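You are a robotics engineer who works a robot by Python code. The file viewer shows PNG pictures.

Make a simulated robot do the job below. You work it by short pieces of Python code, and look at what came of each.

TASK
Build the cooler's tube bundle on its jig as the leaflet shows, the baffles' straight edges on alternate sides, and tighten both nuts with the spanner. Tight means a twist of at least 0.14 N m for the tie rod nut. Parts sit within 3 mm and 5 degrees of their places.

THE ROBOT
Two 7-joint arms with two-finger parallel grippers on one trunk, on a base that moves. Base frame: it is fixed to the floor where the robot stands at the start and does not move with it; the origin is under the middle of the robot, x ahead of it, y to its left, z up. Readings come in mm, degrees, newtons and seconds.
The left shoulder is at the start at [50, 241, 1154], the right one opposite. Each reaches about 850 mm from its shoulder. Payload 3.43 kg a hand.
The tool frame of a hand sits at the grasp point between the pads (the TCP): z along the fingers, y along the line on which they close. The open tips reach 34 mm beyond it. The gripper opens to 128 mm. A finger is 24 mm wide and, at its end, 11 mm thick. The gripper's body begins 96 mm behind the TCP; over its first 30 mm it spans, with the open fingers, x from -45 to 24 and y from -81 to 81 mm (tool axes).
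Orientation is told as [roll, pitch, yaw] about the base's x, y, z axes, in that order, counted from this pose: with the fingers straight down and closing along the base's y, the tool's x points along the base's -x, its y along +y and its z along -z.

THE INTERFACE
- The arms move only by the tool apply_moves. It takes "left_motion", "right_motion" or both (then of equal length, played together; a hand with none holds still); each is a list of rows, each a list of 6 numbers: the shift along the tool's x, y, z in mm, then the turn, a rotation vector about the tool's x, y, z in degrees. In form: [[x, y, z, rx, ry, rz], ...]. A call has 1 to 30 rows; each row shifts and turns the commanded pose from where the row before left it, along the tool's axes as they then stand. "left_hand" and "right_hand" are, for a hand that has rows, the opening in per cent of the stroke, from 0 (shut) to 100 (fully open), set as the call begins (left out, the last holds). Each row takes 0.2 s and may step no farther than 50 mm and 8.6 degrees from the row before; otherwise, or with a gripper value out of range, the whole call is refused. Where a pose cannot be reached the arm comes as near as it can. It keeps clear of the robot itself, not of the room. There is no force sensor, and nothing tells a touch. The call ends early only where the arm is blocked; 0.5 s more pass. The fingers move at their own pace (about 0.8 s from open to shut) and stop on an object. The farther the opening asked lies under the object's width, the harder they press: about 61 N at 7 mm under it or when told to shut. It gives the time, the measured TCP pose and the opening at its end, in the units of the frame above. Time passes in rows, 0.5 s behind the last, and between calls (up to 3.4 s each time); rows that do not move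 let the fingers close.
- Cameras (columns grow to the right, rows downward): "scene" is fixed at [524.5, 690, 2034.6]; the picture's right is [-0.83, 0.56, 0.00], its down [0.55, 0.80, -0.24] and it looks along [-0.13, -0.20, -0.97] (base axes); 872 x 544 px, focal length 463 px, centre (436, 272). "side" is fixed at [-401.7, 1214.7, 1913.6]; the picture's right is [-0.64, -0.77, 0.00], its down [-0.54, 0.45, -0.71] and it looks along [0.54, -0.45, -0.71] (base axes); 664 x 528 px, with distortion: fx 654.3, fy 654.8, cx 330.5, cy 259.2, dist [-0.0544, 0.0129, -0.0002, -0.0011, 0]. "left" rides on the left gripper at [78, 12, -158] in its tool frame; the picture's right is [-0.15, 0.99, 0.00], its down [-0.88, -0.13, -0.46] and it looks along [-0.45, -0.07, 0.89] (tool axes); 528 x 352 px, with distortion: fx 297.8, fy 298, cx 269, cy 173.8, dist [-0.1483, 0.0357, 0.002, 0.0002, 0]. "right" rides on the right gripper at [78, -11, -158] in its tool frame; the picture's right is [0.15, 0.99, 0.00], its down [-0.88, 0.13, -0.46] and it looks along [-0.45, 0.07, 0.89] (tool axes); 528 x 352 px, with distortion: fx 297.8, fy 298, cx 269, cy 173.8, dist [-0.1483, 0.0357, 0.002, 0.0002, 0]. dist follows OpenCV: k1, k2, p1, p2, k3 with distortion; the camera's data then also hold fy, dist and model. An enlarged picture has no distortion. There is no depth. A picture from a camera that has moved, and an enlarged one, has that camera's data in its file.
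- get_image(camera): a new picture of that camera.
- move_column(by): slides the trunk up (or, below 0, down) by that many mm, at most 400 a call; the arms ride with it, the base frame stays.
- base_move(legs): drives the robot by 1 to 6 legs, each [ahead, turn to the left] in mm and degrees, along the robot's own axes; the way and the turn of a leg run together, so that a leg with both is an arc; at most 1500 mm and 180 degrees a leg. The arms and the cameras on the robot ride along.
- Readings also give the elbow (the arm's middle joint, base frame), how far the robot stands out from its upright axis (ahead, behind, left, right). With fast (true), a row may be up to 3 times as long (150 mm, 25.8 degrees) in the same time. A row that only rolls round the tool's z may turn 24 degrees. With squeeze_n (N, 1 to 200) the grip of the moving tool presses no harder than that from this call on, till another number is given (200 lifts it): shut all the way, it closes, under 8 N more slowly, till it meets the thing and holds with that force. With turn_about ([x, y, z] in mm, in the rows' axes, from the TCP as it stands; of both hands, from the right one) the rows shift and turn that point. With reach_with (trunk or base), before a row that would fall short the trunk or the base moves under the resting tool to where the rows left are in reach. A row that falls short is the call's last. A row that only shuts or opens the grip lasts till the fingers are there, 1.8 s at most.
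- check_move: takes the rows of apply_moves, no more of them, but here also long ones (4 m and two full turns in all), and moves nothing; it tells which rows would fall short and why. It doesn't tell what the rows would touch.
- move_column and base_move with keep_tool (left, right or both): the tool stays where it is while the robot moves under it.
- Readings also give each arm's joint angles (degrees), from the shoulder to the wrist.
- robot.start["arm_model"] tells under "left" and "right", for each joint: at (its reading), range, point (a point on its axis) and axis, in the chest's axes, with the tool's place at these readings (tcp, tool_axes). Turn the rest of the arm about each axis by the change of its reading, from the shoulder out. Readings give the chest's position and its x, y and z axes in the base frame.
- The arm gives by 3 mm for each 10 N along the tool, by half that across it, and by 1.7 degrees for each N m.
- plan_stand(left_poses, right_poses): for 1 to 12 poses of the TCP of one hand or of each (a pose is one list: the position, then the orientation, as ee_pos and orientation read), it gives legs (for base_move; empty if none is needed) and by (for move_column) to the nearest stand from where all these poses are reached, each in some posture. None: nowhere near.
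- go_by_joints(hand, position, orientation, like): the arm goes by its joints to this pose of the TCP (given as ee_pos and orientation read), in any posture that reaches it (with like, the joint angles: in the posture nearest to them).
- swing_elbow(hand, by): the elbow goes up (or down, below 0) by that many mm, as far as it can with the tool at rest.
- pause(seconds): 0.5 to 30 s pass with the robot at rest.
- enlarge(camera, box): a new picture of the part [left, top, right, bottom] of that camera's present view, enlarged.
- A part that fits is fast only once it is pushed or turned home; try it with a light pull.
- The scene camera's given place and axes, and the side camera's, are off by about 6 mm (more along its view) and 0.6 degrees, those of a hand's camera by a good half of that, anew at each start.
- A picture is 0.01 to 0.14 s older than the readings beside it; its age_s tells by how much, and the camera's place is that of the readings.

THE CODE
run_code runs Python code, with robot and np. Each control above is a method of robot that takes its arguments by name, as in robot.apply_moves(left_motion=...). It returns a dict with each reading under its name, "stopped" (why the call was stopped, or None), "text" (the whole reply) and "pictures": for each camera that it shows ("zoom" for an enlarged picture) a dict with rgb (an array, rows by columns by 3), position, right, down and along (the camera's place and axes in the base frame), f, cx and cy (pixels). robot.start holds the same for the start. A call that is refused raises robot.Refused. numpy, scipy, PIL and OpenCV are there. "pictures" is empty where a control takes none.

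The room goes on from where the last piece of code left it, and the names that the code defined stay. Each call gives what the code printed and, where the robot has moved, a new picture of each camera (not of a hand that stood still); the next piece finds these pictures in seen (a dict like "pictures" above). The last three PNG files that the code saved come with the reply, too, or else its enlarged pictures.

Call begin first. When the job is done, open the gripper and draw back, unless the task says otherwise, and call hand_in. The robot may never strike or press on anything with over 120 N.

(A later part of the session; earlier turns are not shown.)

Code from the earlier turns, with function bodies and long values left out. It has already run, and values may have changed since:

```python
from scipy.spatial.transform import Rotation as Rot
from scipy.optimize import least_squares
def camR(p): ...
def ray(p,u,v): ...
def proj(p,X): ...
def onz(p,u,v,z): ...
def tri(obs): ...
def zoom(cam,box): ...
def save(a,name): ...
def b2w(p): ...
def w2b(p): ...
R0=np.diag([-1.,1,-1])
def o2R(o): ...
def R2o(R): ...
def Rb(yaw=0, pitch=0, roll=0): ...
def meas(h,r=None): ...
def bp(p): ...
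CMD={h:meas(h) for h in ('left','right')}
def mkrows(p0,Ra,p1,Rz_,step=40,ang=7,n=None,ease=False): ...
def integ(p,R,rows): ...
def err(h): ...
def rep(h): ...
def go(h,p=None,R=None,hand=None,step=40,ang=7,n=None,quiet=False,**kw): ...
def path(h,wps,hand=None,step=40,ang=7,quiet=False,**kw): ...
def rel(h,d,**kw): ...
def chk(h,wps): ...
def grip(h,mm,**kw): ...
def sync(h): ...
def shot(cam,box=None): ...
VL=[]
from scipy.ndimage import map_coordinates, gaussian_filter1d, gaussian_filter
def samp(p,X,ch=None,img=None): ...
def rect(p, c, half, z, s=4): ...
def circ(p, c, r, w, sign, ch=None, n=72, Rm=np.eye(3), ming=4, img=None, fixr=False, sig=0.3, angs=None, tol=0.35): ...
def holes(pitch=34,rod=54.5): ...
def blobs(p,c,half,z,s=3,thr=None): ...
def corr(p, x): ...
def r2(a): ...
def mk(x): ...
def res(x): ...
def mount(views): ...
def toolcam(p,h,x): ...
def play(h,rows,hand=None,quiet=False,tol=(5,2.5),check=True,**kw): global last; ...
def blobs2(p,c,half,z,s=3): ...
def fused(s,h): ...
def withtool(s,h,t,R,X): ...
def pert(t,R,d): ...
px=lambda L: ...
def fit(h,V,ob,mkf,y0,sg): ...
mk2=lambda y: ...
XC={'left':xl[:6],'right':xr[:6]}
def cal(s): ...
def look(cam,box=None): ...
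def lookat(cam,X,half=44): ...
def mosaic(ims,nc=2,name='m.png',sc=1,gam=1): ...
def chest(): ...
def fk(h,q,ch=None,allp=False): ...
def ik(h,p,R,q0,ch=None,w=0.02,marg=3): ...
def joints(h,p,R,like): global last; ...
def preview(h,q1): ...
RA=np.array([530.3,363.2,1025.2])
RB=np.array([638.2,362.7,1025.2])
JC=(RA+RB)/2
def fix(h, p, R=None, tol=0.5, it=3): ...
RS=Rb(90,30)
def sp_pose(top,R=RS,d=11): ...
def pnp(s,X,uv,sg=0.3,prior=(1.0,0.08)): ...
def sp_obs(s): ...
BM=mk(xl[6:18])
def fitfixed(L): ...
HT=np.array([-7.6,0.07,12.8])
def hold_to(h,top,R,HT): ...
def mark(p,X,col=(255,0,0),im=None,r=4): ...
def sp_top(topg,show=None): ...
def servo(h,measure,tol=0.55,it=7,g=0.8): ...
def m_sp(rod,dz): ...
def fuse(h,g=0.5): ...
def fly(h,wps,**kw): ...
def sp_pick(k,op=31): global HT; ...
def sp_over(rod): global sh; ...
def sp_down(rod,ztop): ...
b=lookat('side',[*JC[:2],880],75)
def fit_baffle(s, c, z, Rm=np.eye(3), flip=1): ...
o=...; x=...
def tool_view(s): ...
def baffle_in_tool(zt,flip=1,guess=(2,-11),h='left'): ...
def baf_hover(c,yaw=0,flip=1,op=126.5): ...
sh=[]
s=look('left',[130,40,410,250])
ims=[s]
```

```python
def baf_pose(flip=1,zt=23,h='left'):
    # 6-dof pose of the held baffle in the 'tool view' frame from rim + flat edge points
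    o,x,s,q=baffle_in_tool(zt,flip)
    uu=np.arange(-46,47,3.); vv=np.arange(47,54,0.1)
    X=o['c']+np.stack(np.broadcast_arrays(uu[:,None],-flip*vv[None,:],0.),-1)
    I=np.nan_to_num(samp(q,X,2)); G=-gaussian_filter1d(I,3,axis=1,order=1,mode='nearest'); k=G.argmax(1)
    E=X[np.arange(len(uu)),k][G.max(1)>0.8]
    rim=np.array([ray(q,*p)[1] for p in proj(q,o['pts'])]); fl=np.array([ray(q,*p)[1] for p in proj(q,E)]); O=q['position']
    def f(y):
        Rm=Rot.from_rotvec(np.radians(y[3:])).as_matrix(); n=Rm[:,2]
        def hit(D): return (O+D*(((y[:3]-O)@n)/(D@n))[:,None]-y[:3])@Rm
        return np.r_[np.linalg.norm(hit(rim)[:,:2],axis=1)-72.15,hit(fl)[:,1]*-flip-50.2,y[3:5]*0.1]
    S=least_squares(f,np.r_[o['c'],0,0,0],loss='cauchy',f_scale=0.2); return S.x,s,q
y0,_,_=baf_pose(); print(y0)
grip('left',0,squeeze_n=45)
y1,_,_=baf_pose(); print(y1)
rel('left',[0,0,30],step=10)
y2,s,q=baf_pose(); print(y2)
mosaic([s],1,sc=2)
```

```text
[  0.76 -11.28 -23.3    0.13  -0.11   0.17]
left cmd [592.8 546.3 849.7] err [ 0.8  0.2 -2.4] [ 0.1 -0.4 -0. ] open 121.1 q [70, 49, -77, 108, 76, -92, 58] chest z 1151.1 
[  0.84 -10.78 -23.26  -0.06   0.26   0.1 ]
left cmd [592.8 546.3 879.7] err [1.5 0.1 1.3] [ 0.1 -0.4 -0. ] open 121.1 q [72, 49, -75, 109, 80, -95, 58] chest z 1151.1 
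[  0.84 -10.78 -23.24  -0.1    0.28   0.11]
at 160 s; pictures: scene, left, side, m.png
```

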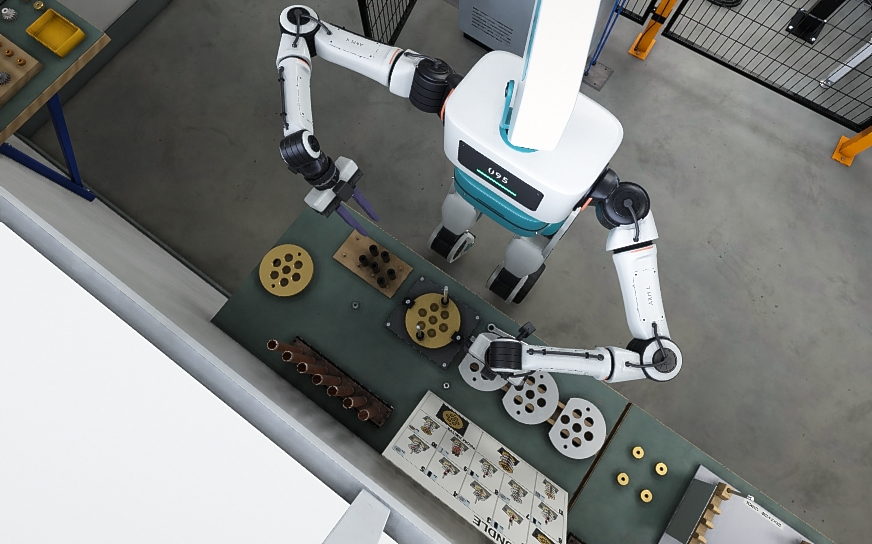

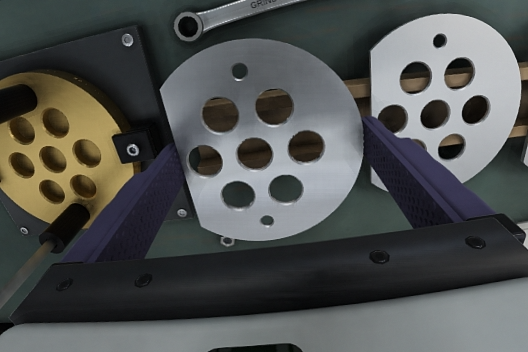

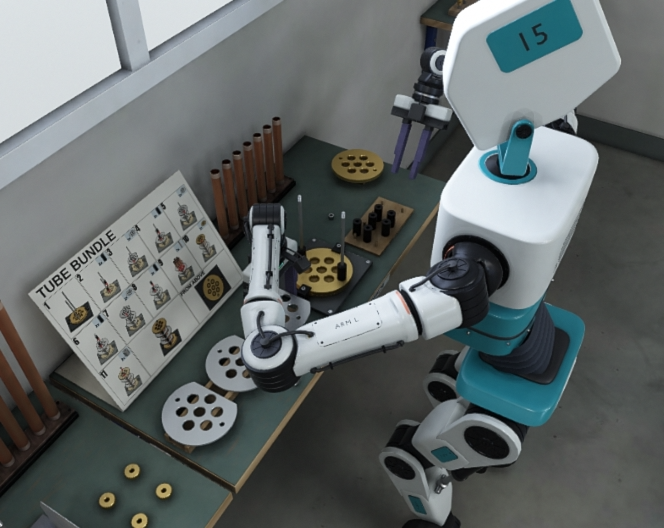

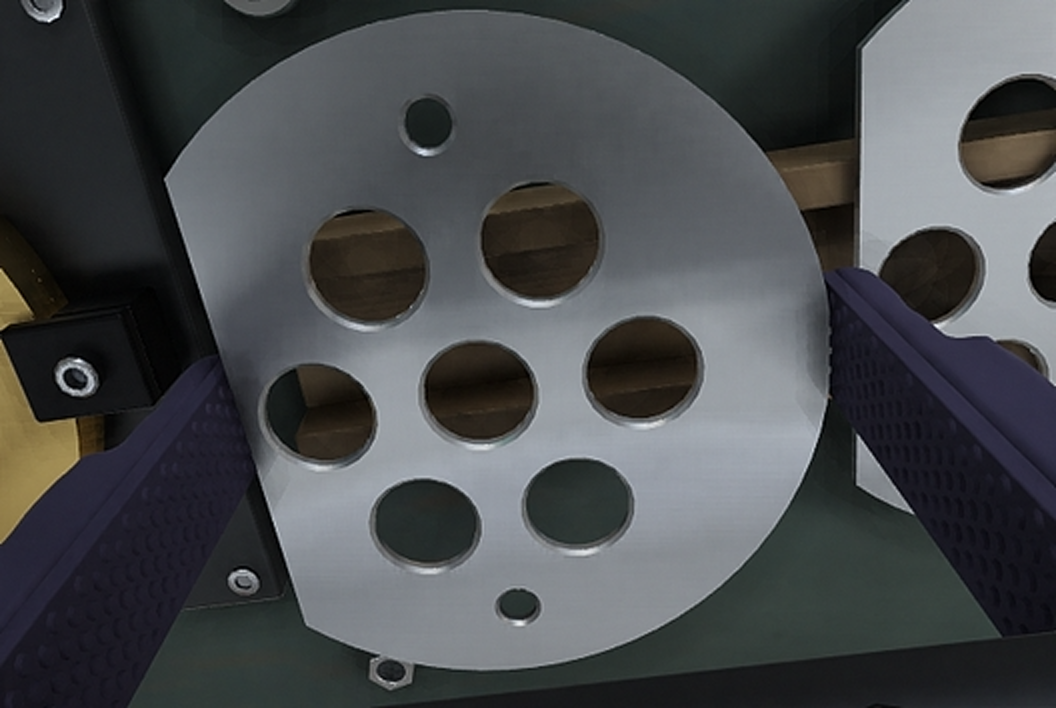

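```python
def baf_tool(y,top,yaw):
    # tool pose (bench) that puts the held plate's top-face centre at 'top', level, with this yaw
    Rv=Rot.from_euler('z',yaw,degrees=True).as_matrix()@Rot.from_rotvec(np.radians(y[3:])).as_matrix().T
    return np.array(top)-Rv@y[:3],Rv@R0
YB=y2
p,R=baf_tool(YB,[*JC[:2],1036],-0.27)
fly('left',[([592,546,1085],R),(p+[0,0,25],R),(p,R)],step=30)
def rodviews(h,y):
    s=look(h); q=tool_view(s); Rm=Rot.from_rotvec(np.radians(y[3:])).as_matrix(); out=[]
    for sg in (-1,1):
        u,v=proj(q,y[:3]+Rm@[sg*53.95,0,0])[0]; out.append(look(h,[round(u-44),round(v-29),round(u+44),round(v+29)]))
    return out
va,vb=rodviews('left',YB)
mosaic([mark(va,[RA]),mark(vb,[RB])],2,sc=1.5,gam=0.8)
```

```text
left cmd [ 583.4  373.7 1059.3] err [ 2.3  1.9 -1. ] [-0.1 -0.1 -0. ] open 121.1 q [110, 20, -89, 94, 108, -96, 75] chest z 1153.0
at 164 s; pictures: scene, left, side, m.png
```

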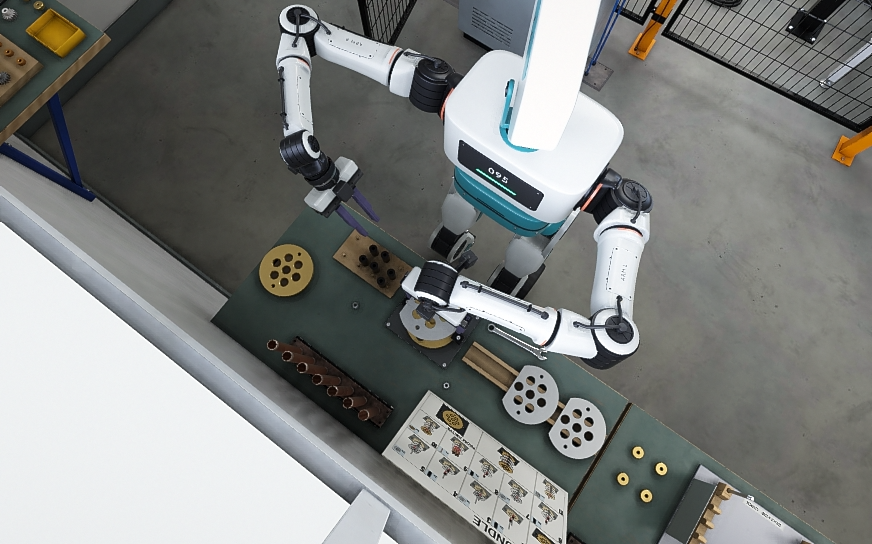

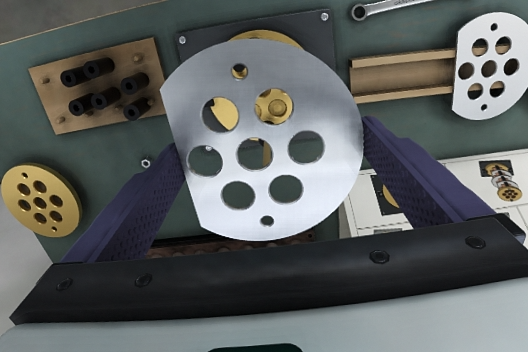

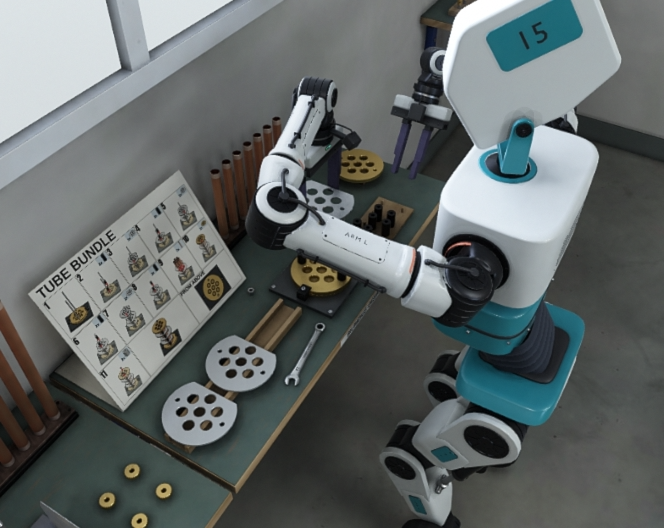

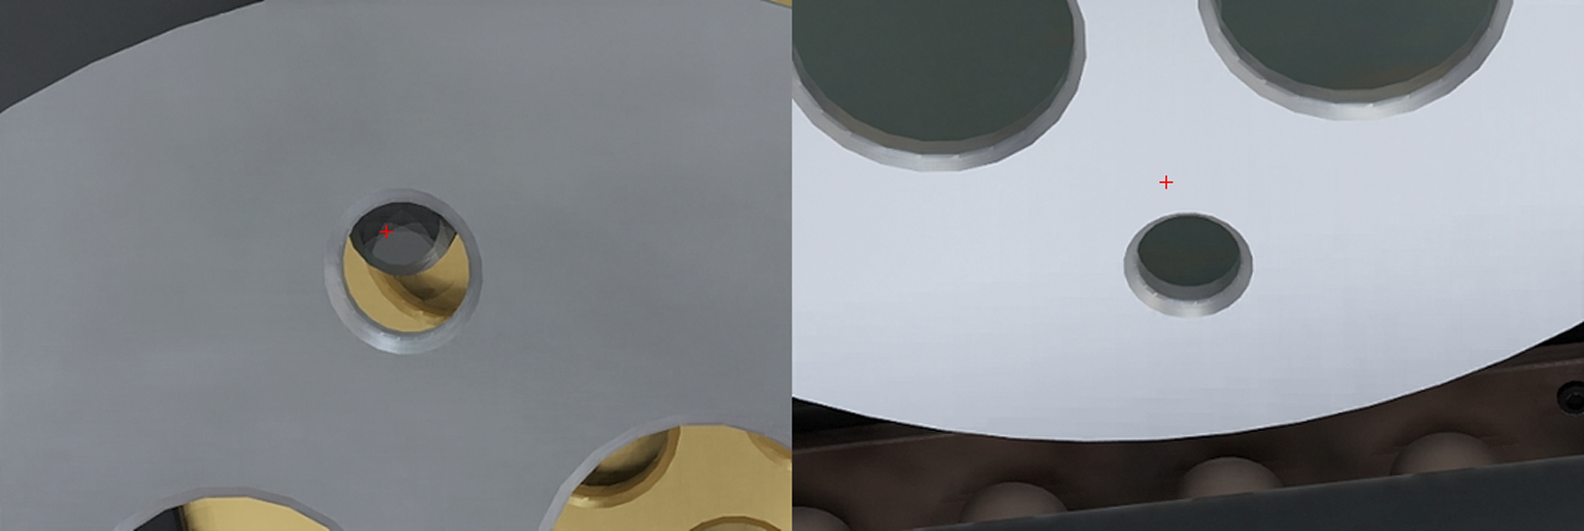

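```python
def held_pt(s,y,loc):
    t,R=s['T']; return t+R@R0@(y[:3]+Rot.from_rotvec(np.radians(y[3:])).as_matrix()@np.array(loc,float))
def tip_through(s,rod,hole,rad=4.2,g=None):
    # template search: tip flat (r=3) and rod outline (r=4, 2 mm lower), only where seen through the hole
    best=[];th=np.radians(np.arange(0,360,6)); D=np.stack([np.cos(th),np.sin(th),0*th],1)
    im=gaussian_filter(s['rgb'].astype(float),(1,1,0)); O=s['position']
    for du in np.arange(-3,3.01,0.15):
        for dv in np.arange(-3,3.01,0.15):
            sc=0
            for r_,dz in ((3.0,0),(4.0,-2)):
                c=rod+[du,dv,dz]; X=c+D*r_
                Hh=O+(X-O)*((hole[2]-2-O[2])/(X[:,2]-O[2]))[:,None]
                ok=np.linalg.norm(Hh[:,:2]-hole[:2],axis=1)<rad-0.4
                if ok.sum()<3: continue
                a=proj(s,c+D[ok]*(r_-0.25)).round().astype(int); b=proj(s,c+D[ok]*(r_+0.25)).round().astype(int)
                sc+=np.sqrt(np.abs(im[a[:,1],a[:,0]]-im[b[:,1],b[:,0]]).sum(1)).sum()
            best.append((sc,du,dv))
    b=max(best); return rod+[b[1],b[2],0]
def m_baf(h,y,rod,sg=-1):
    def f():
        s=look(h); u,v=proj(s,held_pt(s,y,[sg*53.95,0,0]))[0]; s=look(h,[round(u-44),round(v-29),round(u+44),round(v+29)])
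        hc=held_pt(s,y,[sg*53.95,0,0]); tp=tip_through(s,rod,hc)
        th=np.radians(np.arange(0,360,10)); D=np.stack([np.cos(th),np.sin(th),0*th],1)
        sh.append(mark(s,tp+3*D,(0,255,0),mark(s,hc+5.5*D,(255,0,0),r=0),r=0)[90:265,170:360])
        far=held_pt(s,y,[-sg*53.95,0,0]); other=RB if rod is RA else RA
        print('   tip-reading',(tp-rod)[:2],'z',round(hc[2],1),'far-near misfit',((other-rod)-(far-hc))[:2],end='')
        return (tp-hc)[:2]+((other-rod)-(far-hc))[:2]/2
    return f
sh=[]
rel('left',[0,0,-2],n=1)
print(servo('left',m_baf('left',YB,RA),tol=0.5))
mosaic(sh,4,sc=2,gam=0.7)
```

```text
left cmd [ 584.5  374.7 1056.8] err [ 2.1  0.6 -0.6] [ 0.1 -0.1 -0. ] open 121.1 q [109, 20, -89, 94, 108, -96, 75] chest z 1153.0 
   tip-reading [3.  1.2] z 1032.2 far-near misfit [0.   0.03]  servo 0 [0.36 0.16]
True
at 165 s; pictures: scene, side, m.png
```

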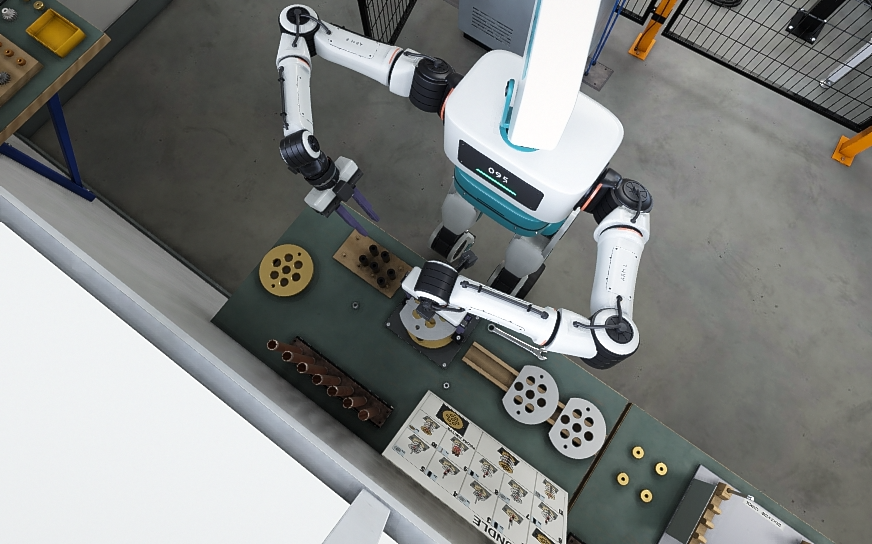

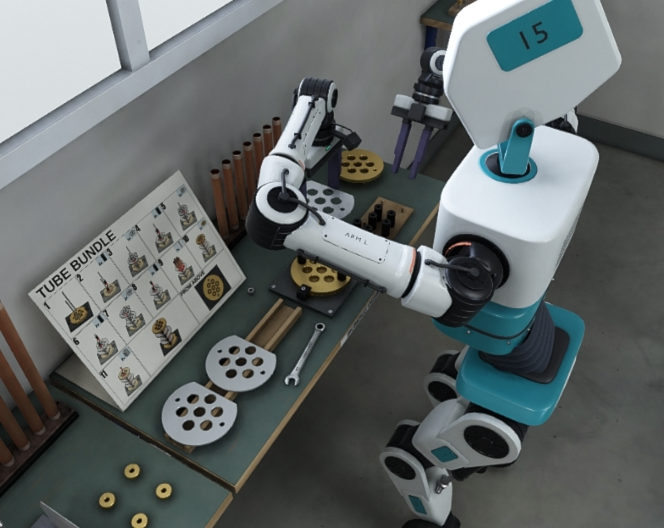

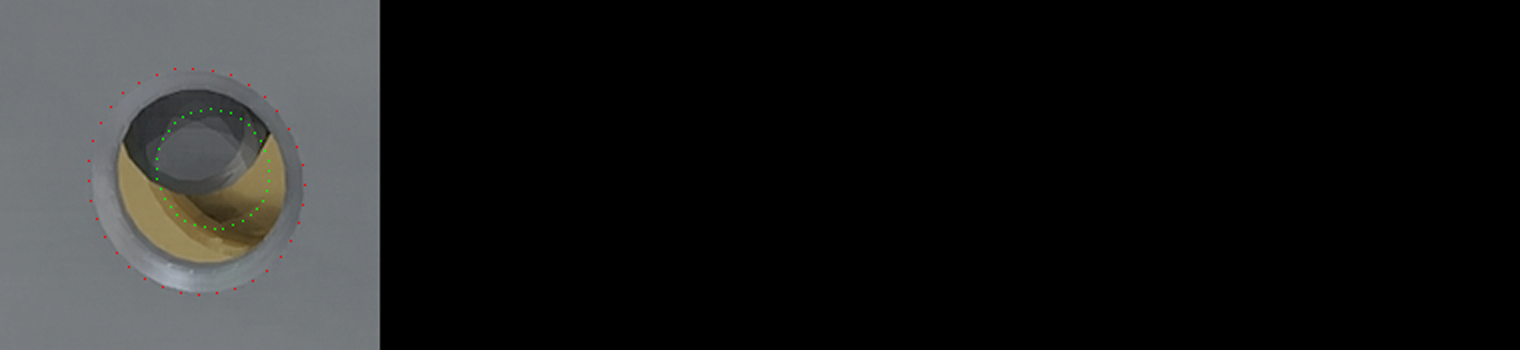

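```python
th_=np.radians(np.arange(0,360,10)); DC=np.stack([np.cos(th_),np.sin(th_),0*th_],1)
def m_baf(h,y,rod,sg=-1,bias=(0,0)):
    def f():
        s=look(h); u,v=proj(s,held_pt(s,y,[sg*53.95,0,0]))[0]; s=look(h,[round(u-44),round(v-29),round(u+44),round(v+29)])
        hc=held_pt(s,y,[sg*53.95,0,0]); far=held_pt(s,y,[-sg*53.95,0,0]); other=RB if rod is RA else RA
        im=mark(s,np.array([hc[0],hc[1],rod[2]])+3*DC,(0,255,0),mark(s,hc+5.5*DC,(255,0,0),r=0),r=0)
        sh.append(im[90:265,170:360])
        print('   z',round(hc[2],1),round(far[2],1),'misfit',((other-rod)-(far-hc))[:2],end='')
        return ((rod+other-hc-far)/2)[:2]+bias
    return f
sh=[]
print(servo('left',m_baf('left',YB,RA,bias=(0.5,0.3)),tol=0.5))
mosaic(sh,4,sc=2,gam=0.7)
```

```text
z 1032.2 1032.5 misfit [0.   0.03]  servo 0 [-2.14 -0.74]
   z 1033.1 1033.3 misfit [0.   0.04]  servo 1 [ 0.38 -0.26]
True
at 165 s; pictures: scene, side, m.png
```

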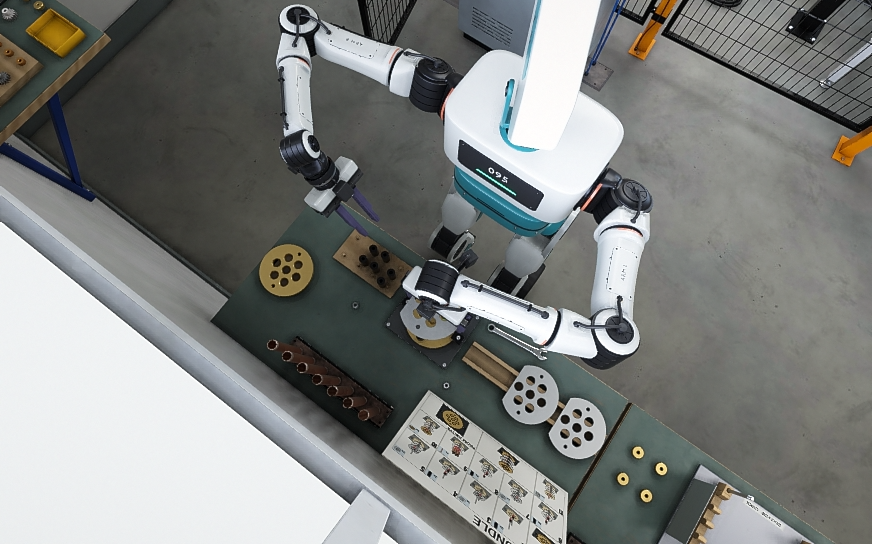

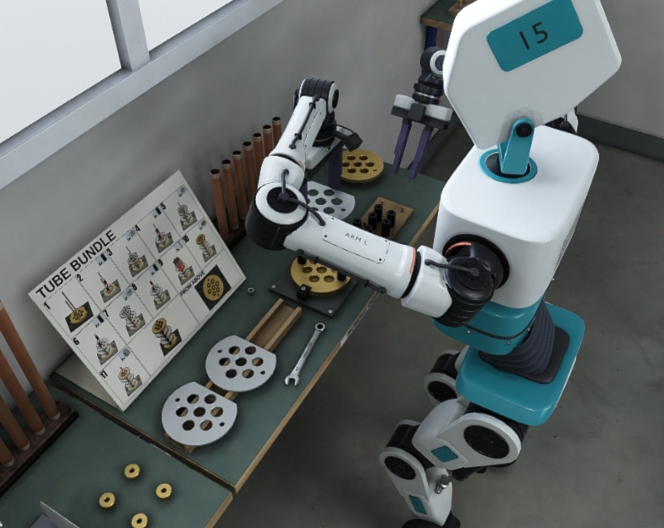

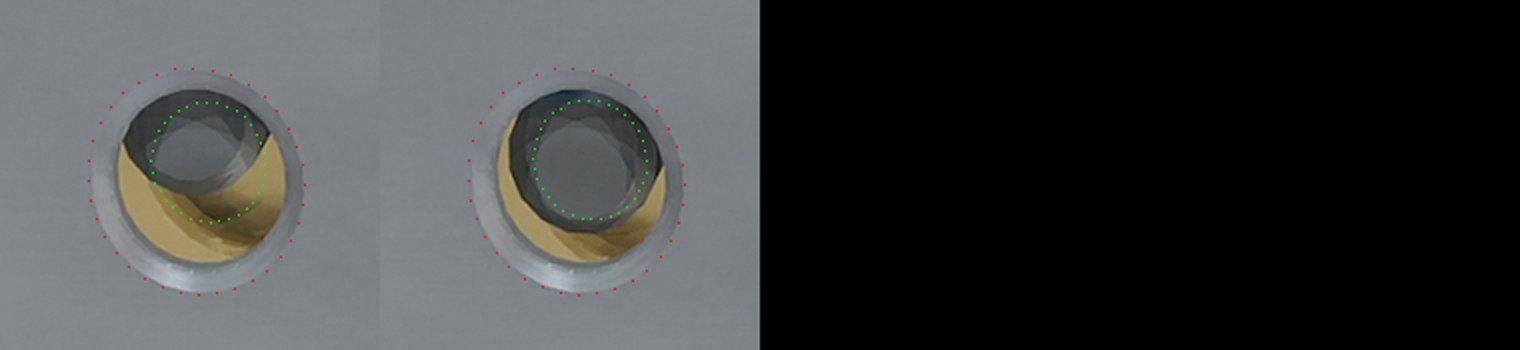

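```python
rel('left',[0,-0.2,-14],step=4)
y,s,q=baf_pose(); print(y)
mosaic([s],1,sc=2)
```

```text
left cmd [ 582.8  373.9 1042.8] err [ 0.4 -0.1  0.4] [ 0.1 -0.2 -0. ] open 121.1 q [108, 21, -90, 96, 107, -95, 76] chest z 1153.0 
[  0.88 -10.81 -23.3   -0.04   0.31   0.1 ]
at 166 s; pictures: scene, left, side, m.png
```

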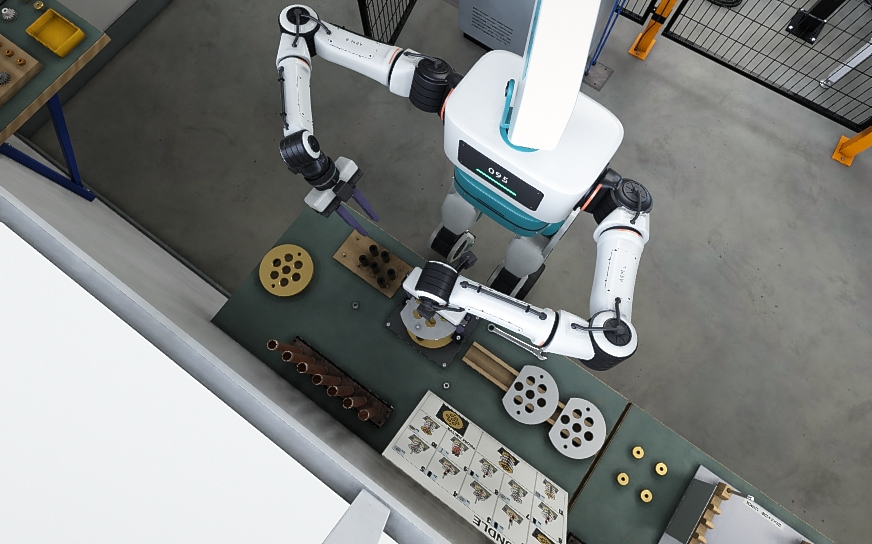

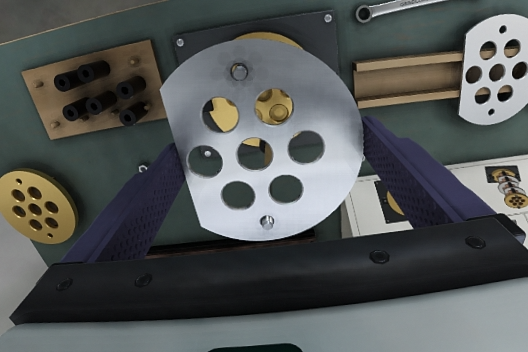

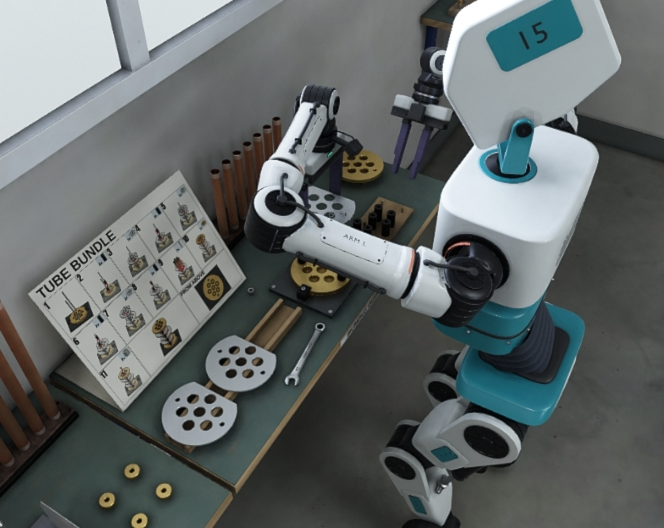

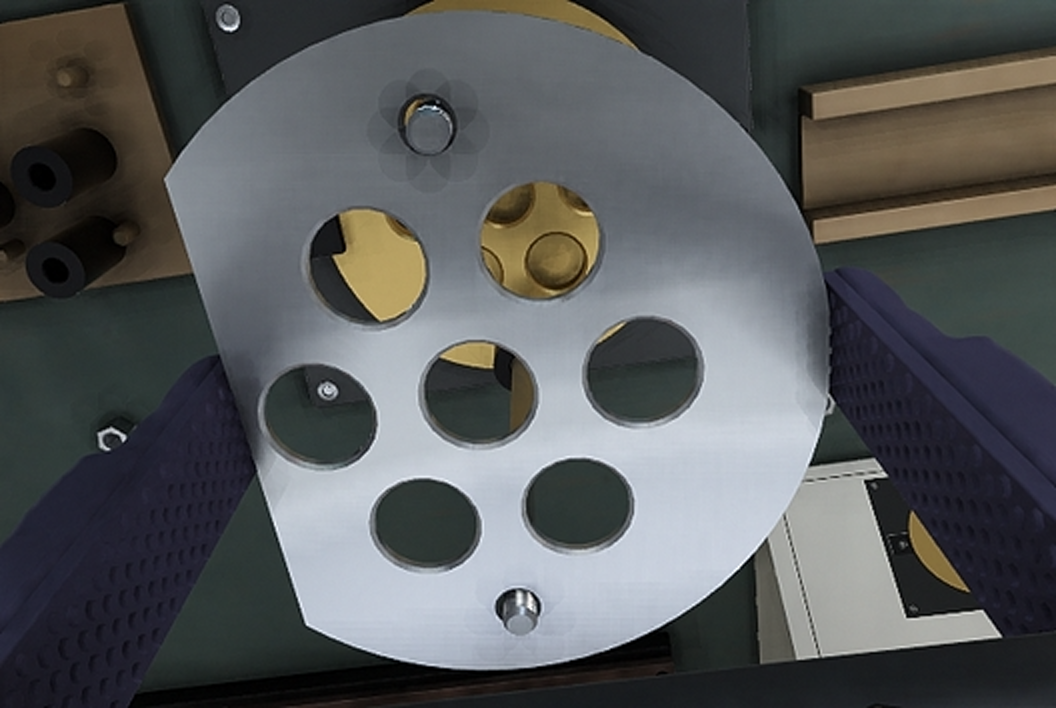

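```python
rel('left',[0,0,-60],step=15); y,s,q=baf_pose(); print(y)
rel('left',[0,0,-48],step=15); y,s,q=baf_pose(); print(y)
a=lookat('side',JC,80); b=lookat('right',JC-[0,0,10],88)
mosaic([a,b],2,gam=0.7)
```

```text
left cmd [582.8 373.9 982.8] err [ 1.5 -0.7 -1.7] [-0.  -0.1 -0. ] open 121.1 q [103, 21, -94, 99, 102, -89, 77] chest z 1152.7 
[  0.92 -10.78 -23.24  -0.05   0.67   0.06]
left cmd [582.8 373.9 934.8] err [-0.6  0.  -2. ] [-0.  -0.1 -0. ] open 121.1 q [98, 22, -97, 100, 96, -85, 78] chest z 1152.7 
[  0.89 -10.79 -23.24  -0.04   0.64   0.11]
at 169 s; pictures: scene, left, side, m.png
```

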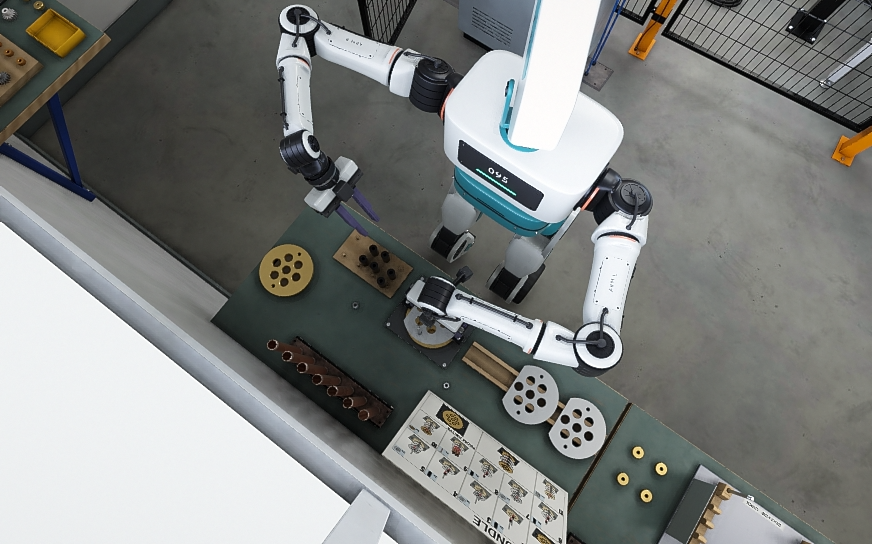

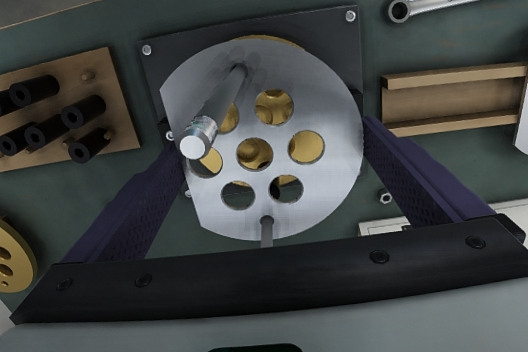

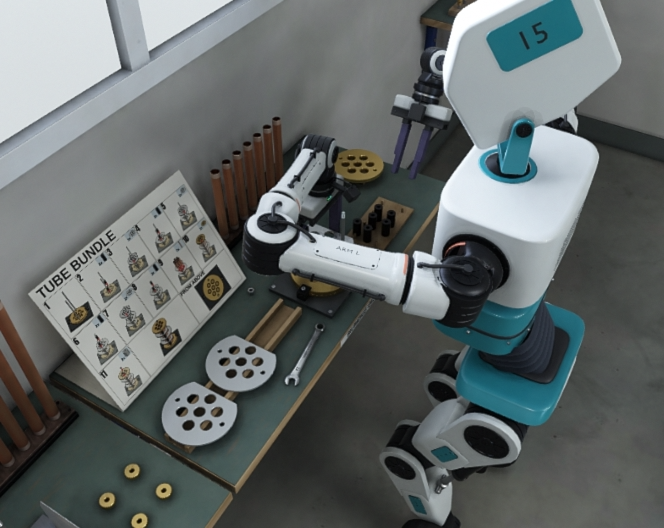

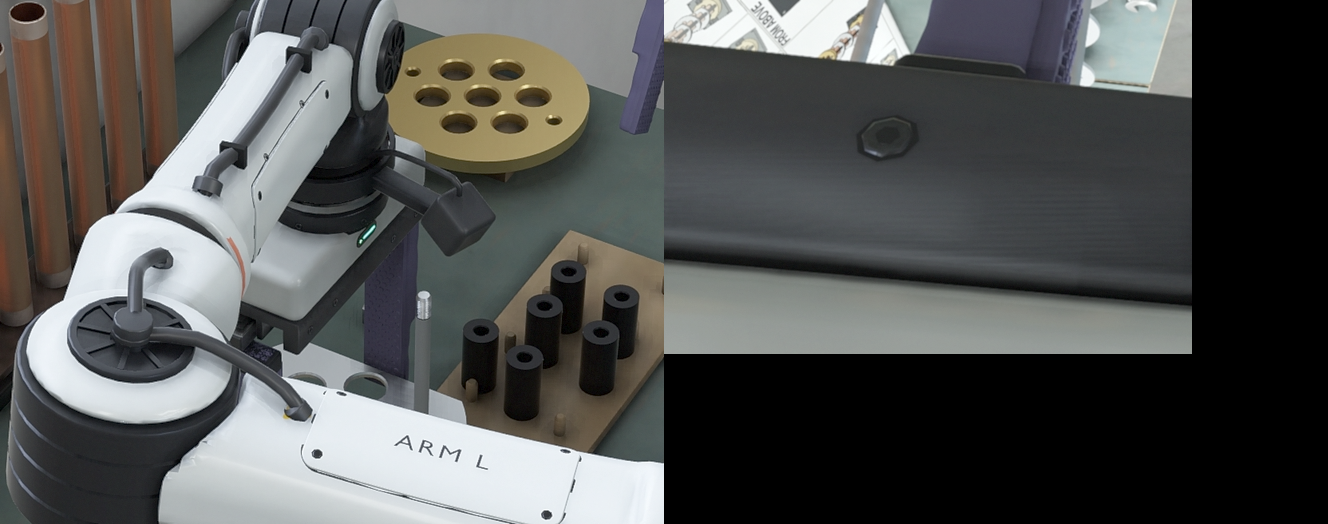

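```python
def held_z(h,y):
    s=look(h); return held_pt(s,y,[0,0,0])[2]
rel('left',[0,0,-18],step=6); print(held_z('left',YB))
rel('left',[0,0,874.0-held_z('left',YB)],step=6); print(held_z('left',YB))
y,s,q=baf_pose(); print(y)
grip('left',128)
y,s,q=baf_pose(); print(y,held_pt(s,y,[0,0,0]))
mosaic([s],1,sc=2)
```

```text
left cmd [582.8 373.9 916.8] err [ 1.8  1.2 -1. ] [-0.  0. -0.] open 121.1 q [97, 22, -98, 100, 95, -83, 78] chest z 1152.7 
893.0071679791738
left cmd [582.8 373.9 897.8] err [ 0.6  1.6 -1.8] [ 0.1 -0.1 -0. ] open 121.1 q [96, 21, -100, 100, 94, -81, 79] chest z 1152.8 
873.5042406614007
[  0.9  -10.79 -23.24  -0.06   0.65   0.11]
left cmd [582.8 373.9 897.8] err [ 0.6  1.5 -1.8] [ 0.1 -0.1 -0. ] open 127.8 q [96, 21, -100, 100, 94, -81, 79] chest z 1152.8 
[  0.94 -10.69 -23.73  -0.11   0.4    0.04] [584.42 364.19 873.02]
at 172 s; pictures: scene, left, side, m.png
```

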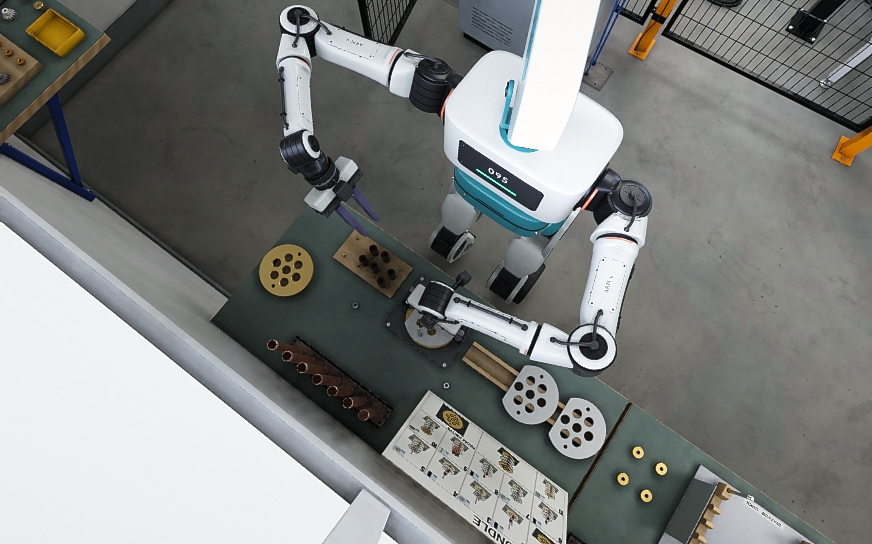

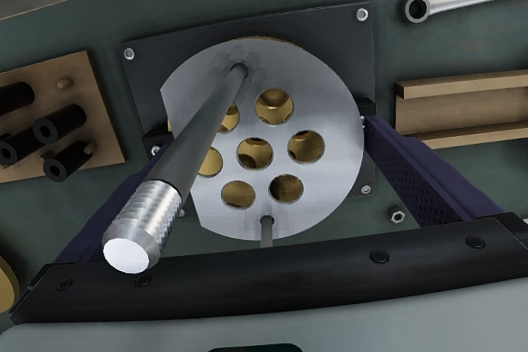

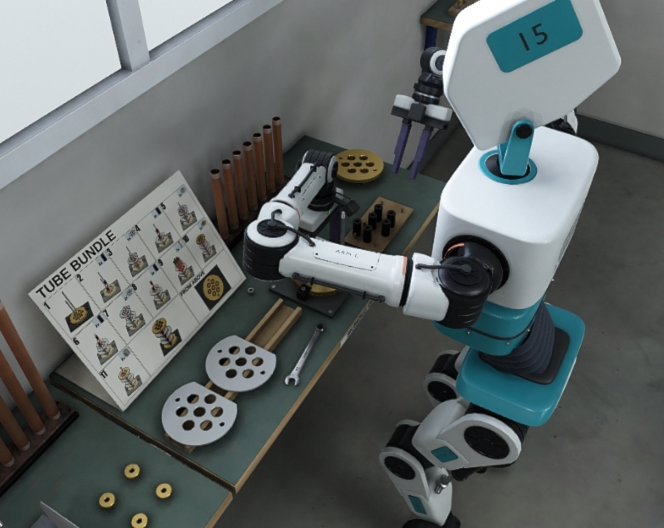

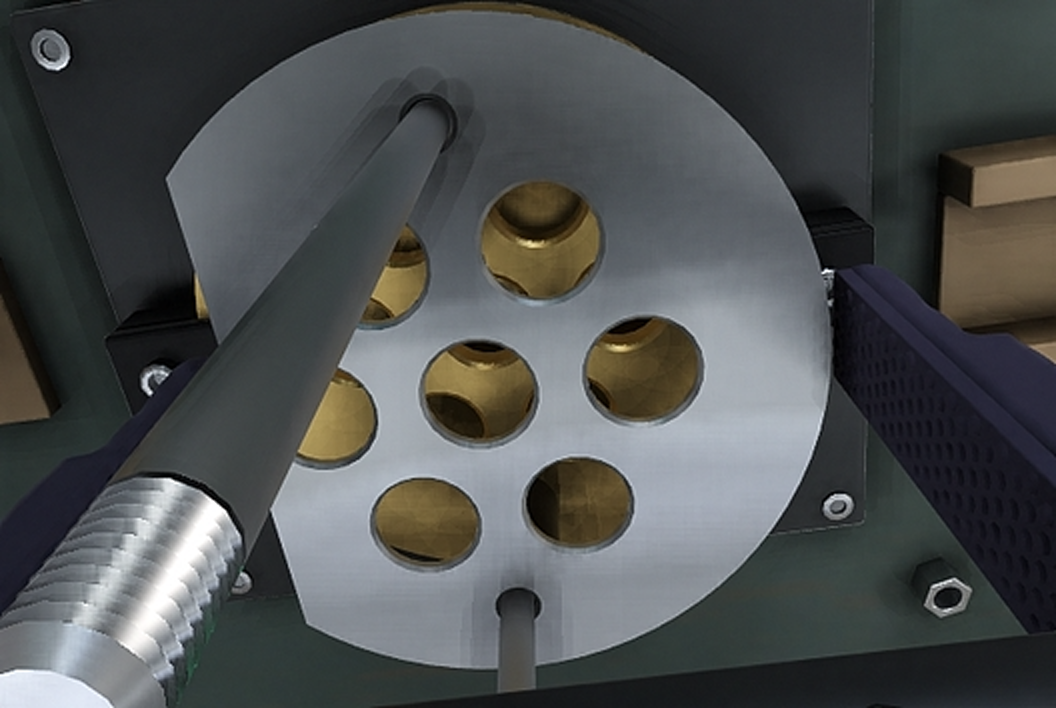

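```python
rel('left',[0,0,30],step=10,quiet=True); rel('left',[0,0,155],step=30)
fly('left',[([580,600,1085],None),([540,860,1030],Rb(0,10))])
sp_pick('s2'); ok=sp_over(RB); print(ok)
assert ok
sp_down(RB,913.7)
b=lookat('side',[*JC[:2],900],75)
mosaic([mark(b,[[*RB[:2],913.7]]),sh[-1]],2,gam=0.7)
```

```text
left cmd [ 582.8  373.9 1082.8] err [ 0.9 -0.2  0.7] [-0.  -0.1 -0. ] open 127.8 q [111, 20, -87, 92, 110, -99, 75] chest z 1155.1 
left cmd [ 540.  860. 1030.] err [ 1.1  0.2 -0.9] [-0.1 -0.2 -0.3] open 127.8 q [104, 93, -84, 100, 92, -100, 8] chest z 1155.6 
hover offset [-1.73  2.12  0.99]
right cmd [521.5 112.4 858.8] err [-1.  -1.9  1. ] [0.1 0.  0. ] open 20.7 q [93, 72, -112, 118, 107, -53, -56] chest z 1155.6 
HT [-6.16  0.11 15.5 ] 0.8611111111111112
   q 0.71 [0.13 0.03]  servo 0 [1.15 1.64]
   q 0.72 [0.12 0.03]  servo 1 [0.95 1.32]
   q 0.7 [0.19 0.05]  servo 2 [-0.15  0.48]
True
enter [-2.96 -2.42  1.85]
enter [-1.89 -1.22  1.95]
right cmd [640.  352.  922.5] err [-1.7 -0.8  3.4] [-0.2 -0.3  0.1] open 20.7 q [100, 23, -108, 90, 116, -51, -34] chest z 1151.1
at 195 s; pictures: scene, right, left, side, m.png
```

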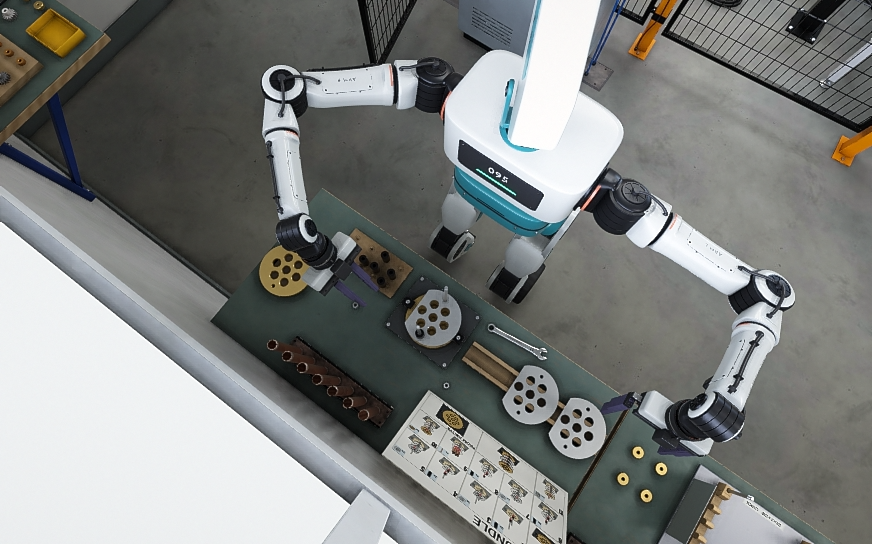

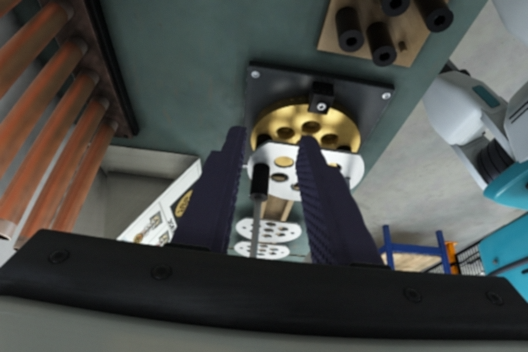

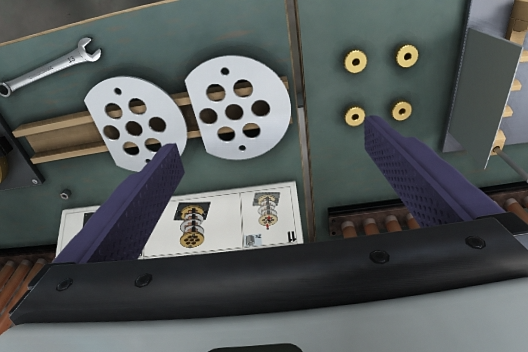

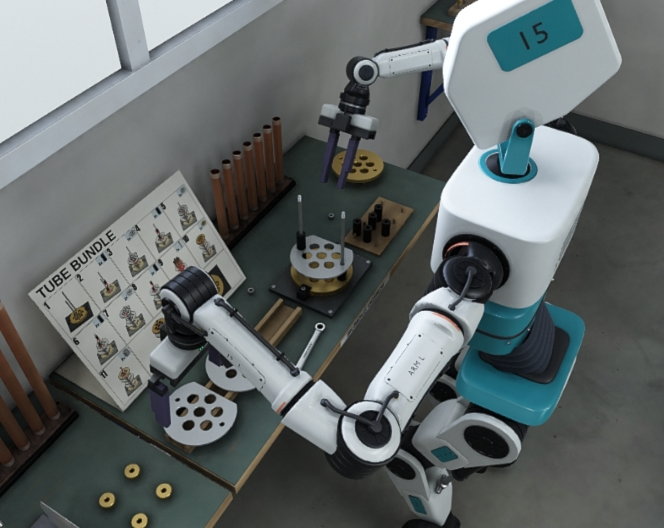

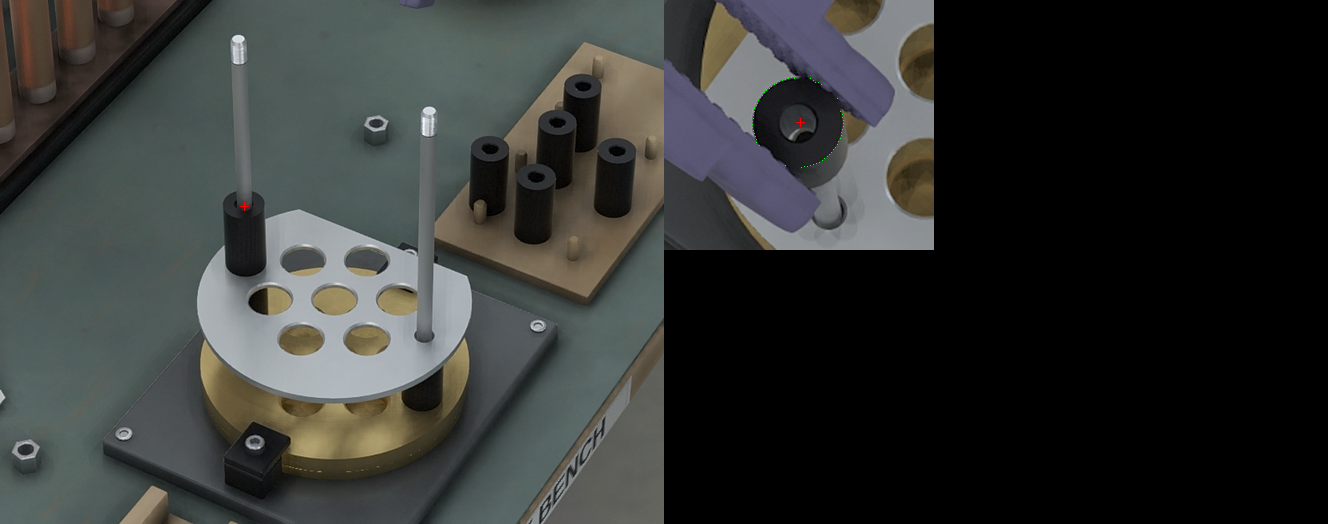

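```python
def sp_down(rod,ztop):
    fuse('right',0.7)
    rel('right',[0,0,-12],step=4,quiet=True)
    e,_=err('right'); print('enter',e); assert e[2]<2.8
    rel('right',[0,0,-15],step=8,quiet=True)
    e,_=err('right'); print('enter',e); assert e[2]<2.8
    t,R=fused(shot('right'),'right'); zt=(t+R@HT)[2]
    rel('right',[0,0,ztop+1.2-zt],step=20)
    grip('right',34,quiet=True)
    path('right',[(CMD['right'][0]+[0,-60,30],None),(CMD['right'][0]+[0,-150,60],None)],quiet=True); fuse('right')
sp_pick('s7'); ok=sp_over(RA); print(ok)
assert ok
sp_down(RA,913.7)
fly('right',[([500,80,1000],RS)])
b=lookat('side',[*JC[:2],900],75)
mosaic([mark(b,[[*RA[:2],913.7]]),sh[-1]],2,gam=0.7)
chk('left',[([595,680,960],Rb(-90)),([595,684,920],Rb(-179)),([595,684,848],Rb(-180))])
chk('left',[([595,680,960],Rb(0)),([595,684,848],Rb(0)),([595,684,1085],Rb(0)),([595,560,1085],Rb(-90)),([584,352,1085],Rb(-179)),([584,352,940],Rb(-180))])
```

```text
hover offset [ 1.94  2.29 -0.13]
right cmd [561.3 107.  858.1] err [-1.3  0.4 -0.9] [-0.2  0.   0. ] open 20.4 q [93, 66, -111, 110, 111, -54, -60] chest z 1155.5 
HT [-4.05 -0.01 11.07] 1.0
   q 0.68 [0.16 0.07]  servo 0 [0.06 0.2 ]
True
enter [ 0.08 -1.05 -1.55]
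enter [-0.48 -1.7  -1.35]
right cmd [531.1 354.2 923.8] err [-1.8 -1.3 -0.1] [ 0.2 -0.2 -0.1] open 20.4 q [108, 28, -114, 116, 104, -39, -12] chest z 1153.5 
right cmd [ 500.   80. 1000.] err [-1.2 -1.9  0.8] [-0.1  0.1 -0.1] open 34.5 q [117, 82, -109, 122, 121, -76, -52] chest z 1154.4 
every row is in reach
every row is in reach
at 213 s; pictures: scene, right, side, m.png
```

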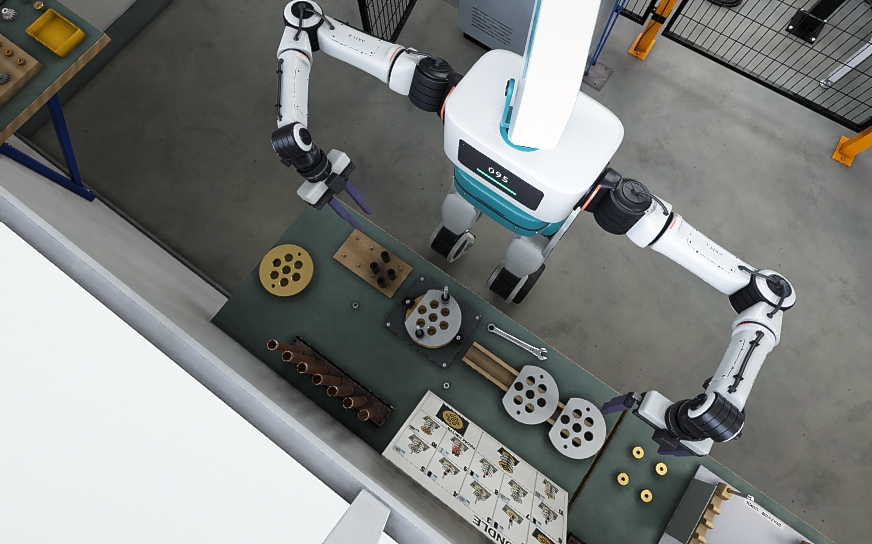

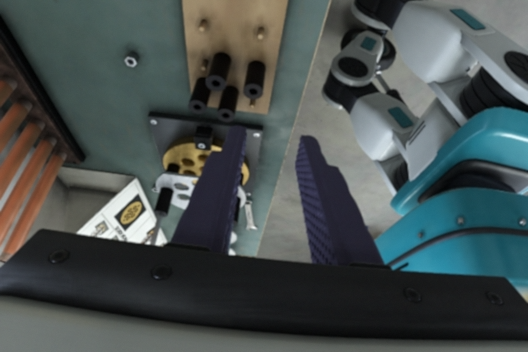

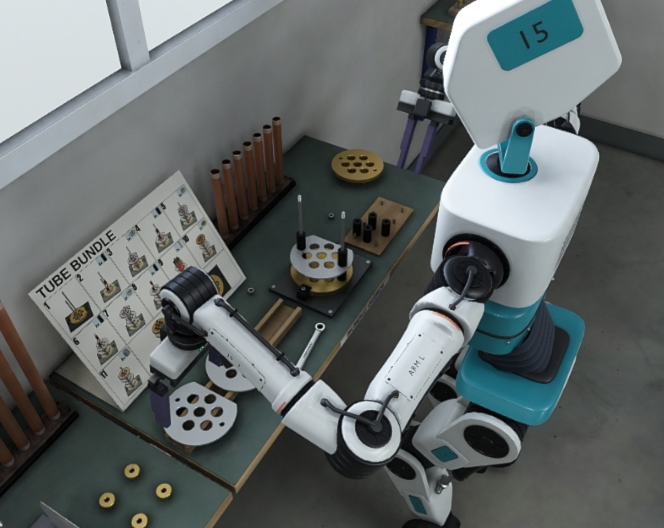

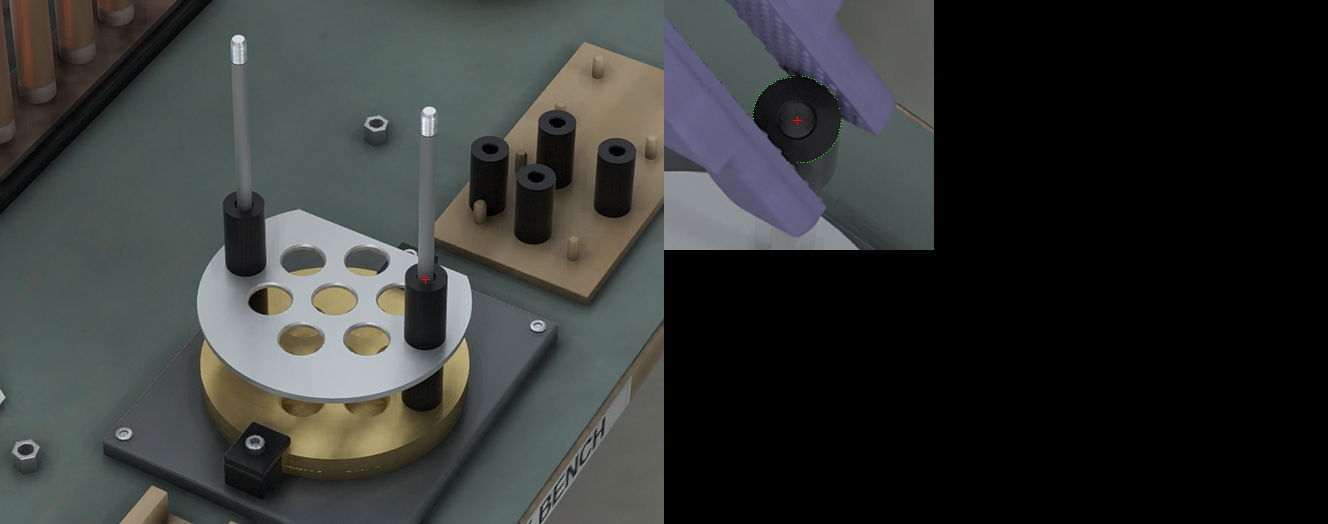

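```python
grip('left',119,quiet=True); grip('left',126.7,quiet=True)
def baf_hover(c,yaw=-0.35,op=126.7):
    R=Rb(yaw); Rz=R@R0
    tgt=np.array([c[0],c[1],825+24])-Rz@np.array([1,-11,0])
    fly('left',[(tgt+[0,0,70],R),(tgt+[0,0,18],R)])
    def m():
        y,s,q=baf_pose(zt=42); sh.append(s); print('   ',y,end='')
        return (Rz@(y[:3]-[1,-11,0]))[:2]
    return servo('left',m,tol=0.6)
sh=[]
ok=baf_hover(BM[9]); assert ok
y,_,_=baf_pose(zt=42)
rel('left',[0,0,y[2]+23.5],step=6)
y,s,_=baf_pose(); print(y); mosaic([s],1,sc=2)
```

```text
left cmd [594.1 684.3 867. ] err [ 1.6  1.6 -2.9] [0.3 0.1 0. ] open 126.5 q [89, 67, -99, 104, 87, -81, 37] chest z 1158.4 
    [  0.42 -12.24 -40.34  -0.28  -0.22   0.07]  servo 0 [-0.59 -1.24]
    [  1.18 -11.52 -40.89  -0.31  -0.1   -0.02]  servo 1 [ 0.18 -0.52]
left cmd [594.4 684.1 848.2] err [0.6 1.2 0.7] [ 0.1 -0.1  0. ] open 126.5 q [87, 67, -100, 104, 86, -78, 38] chest z 1158.4 
[  0.91 -10.78 -24.16  -0.26  -0.15   0.01]
at 218 s; pictures: scene, left, side, m.png
```

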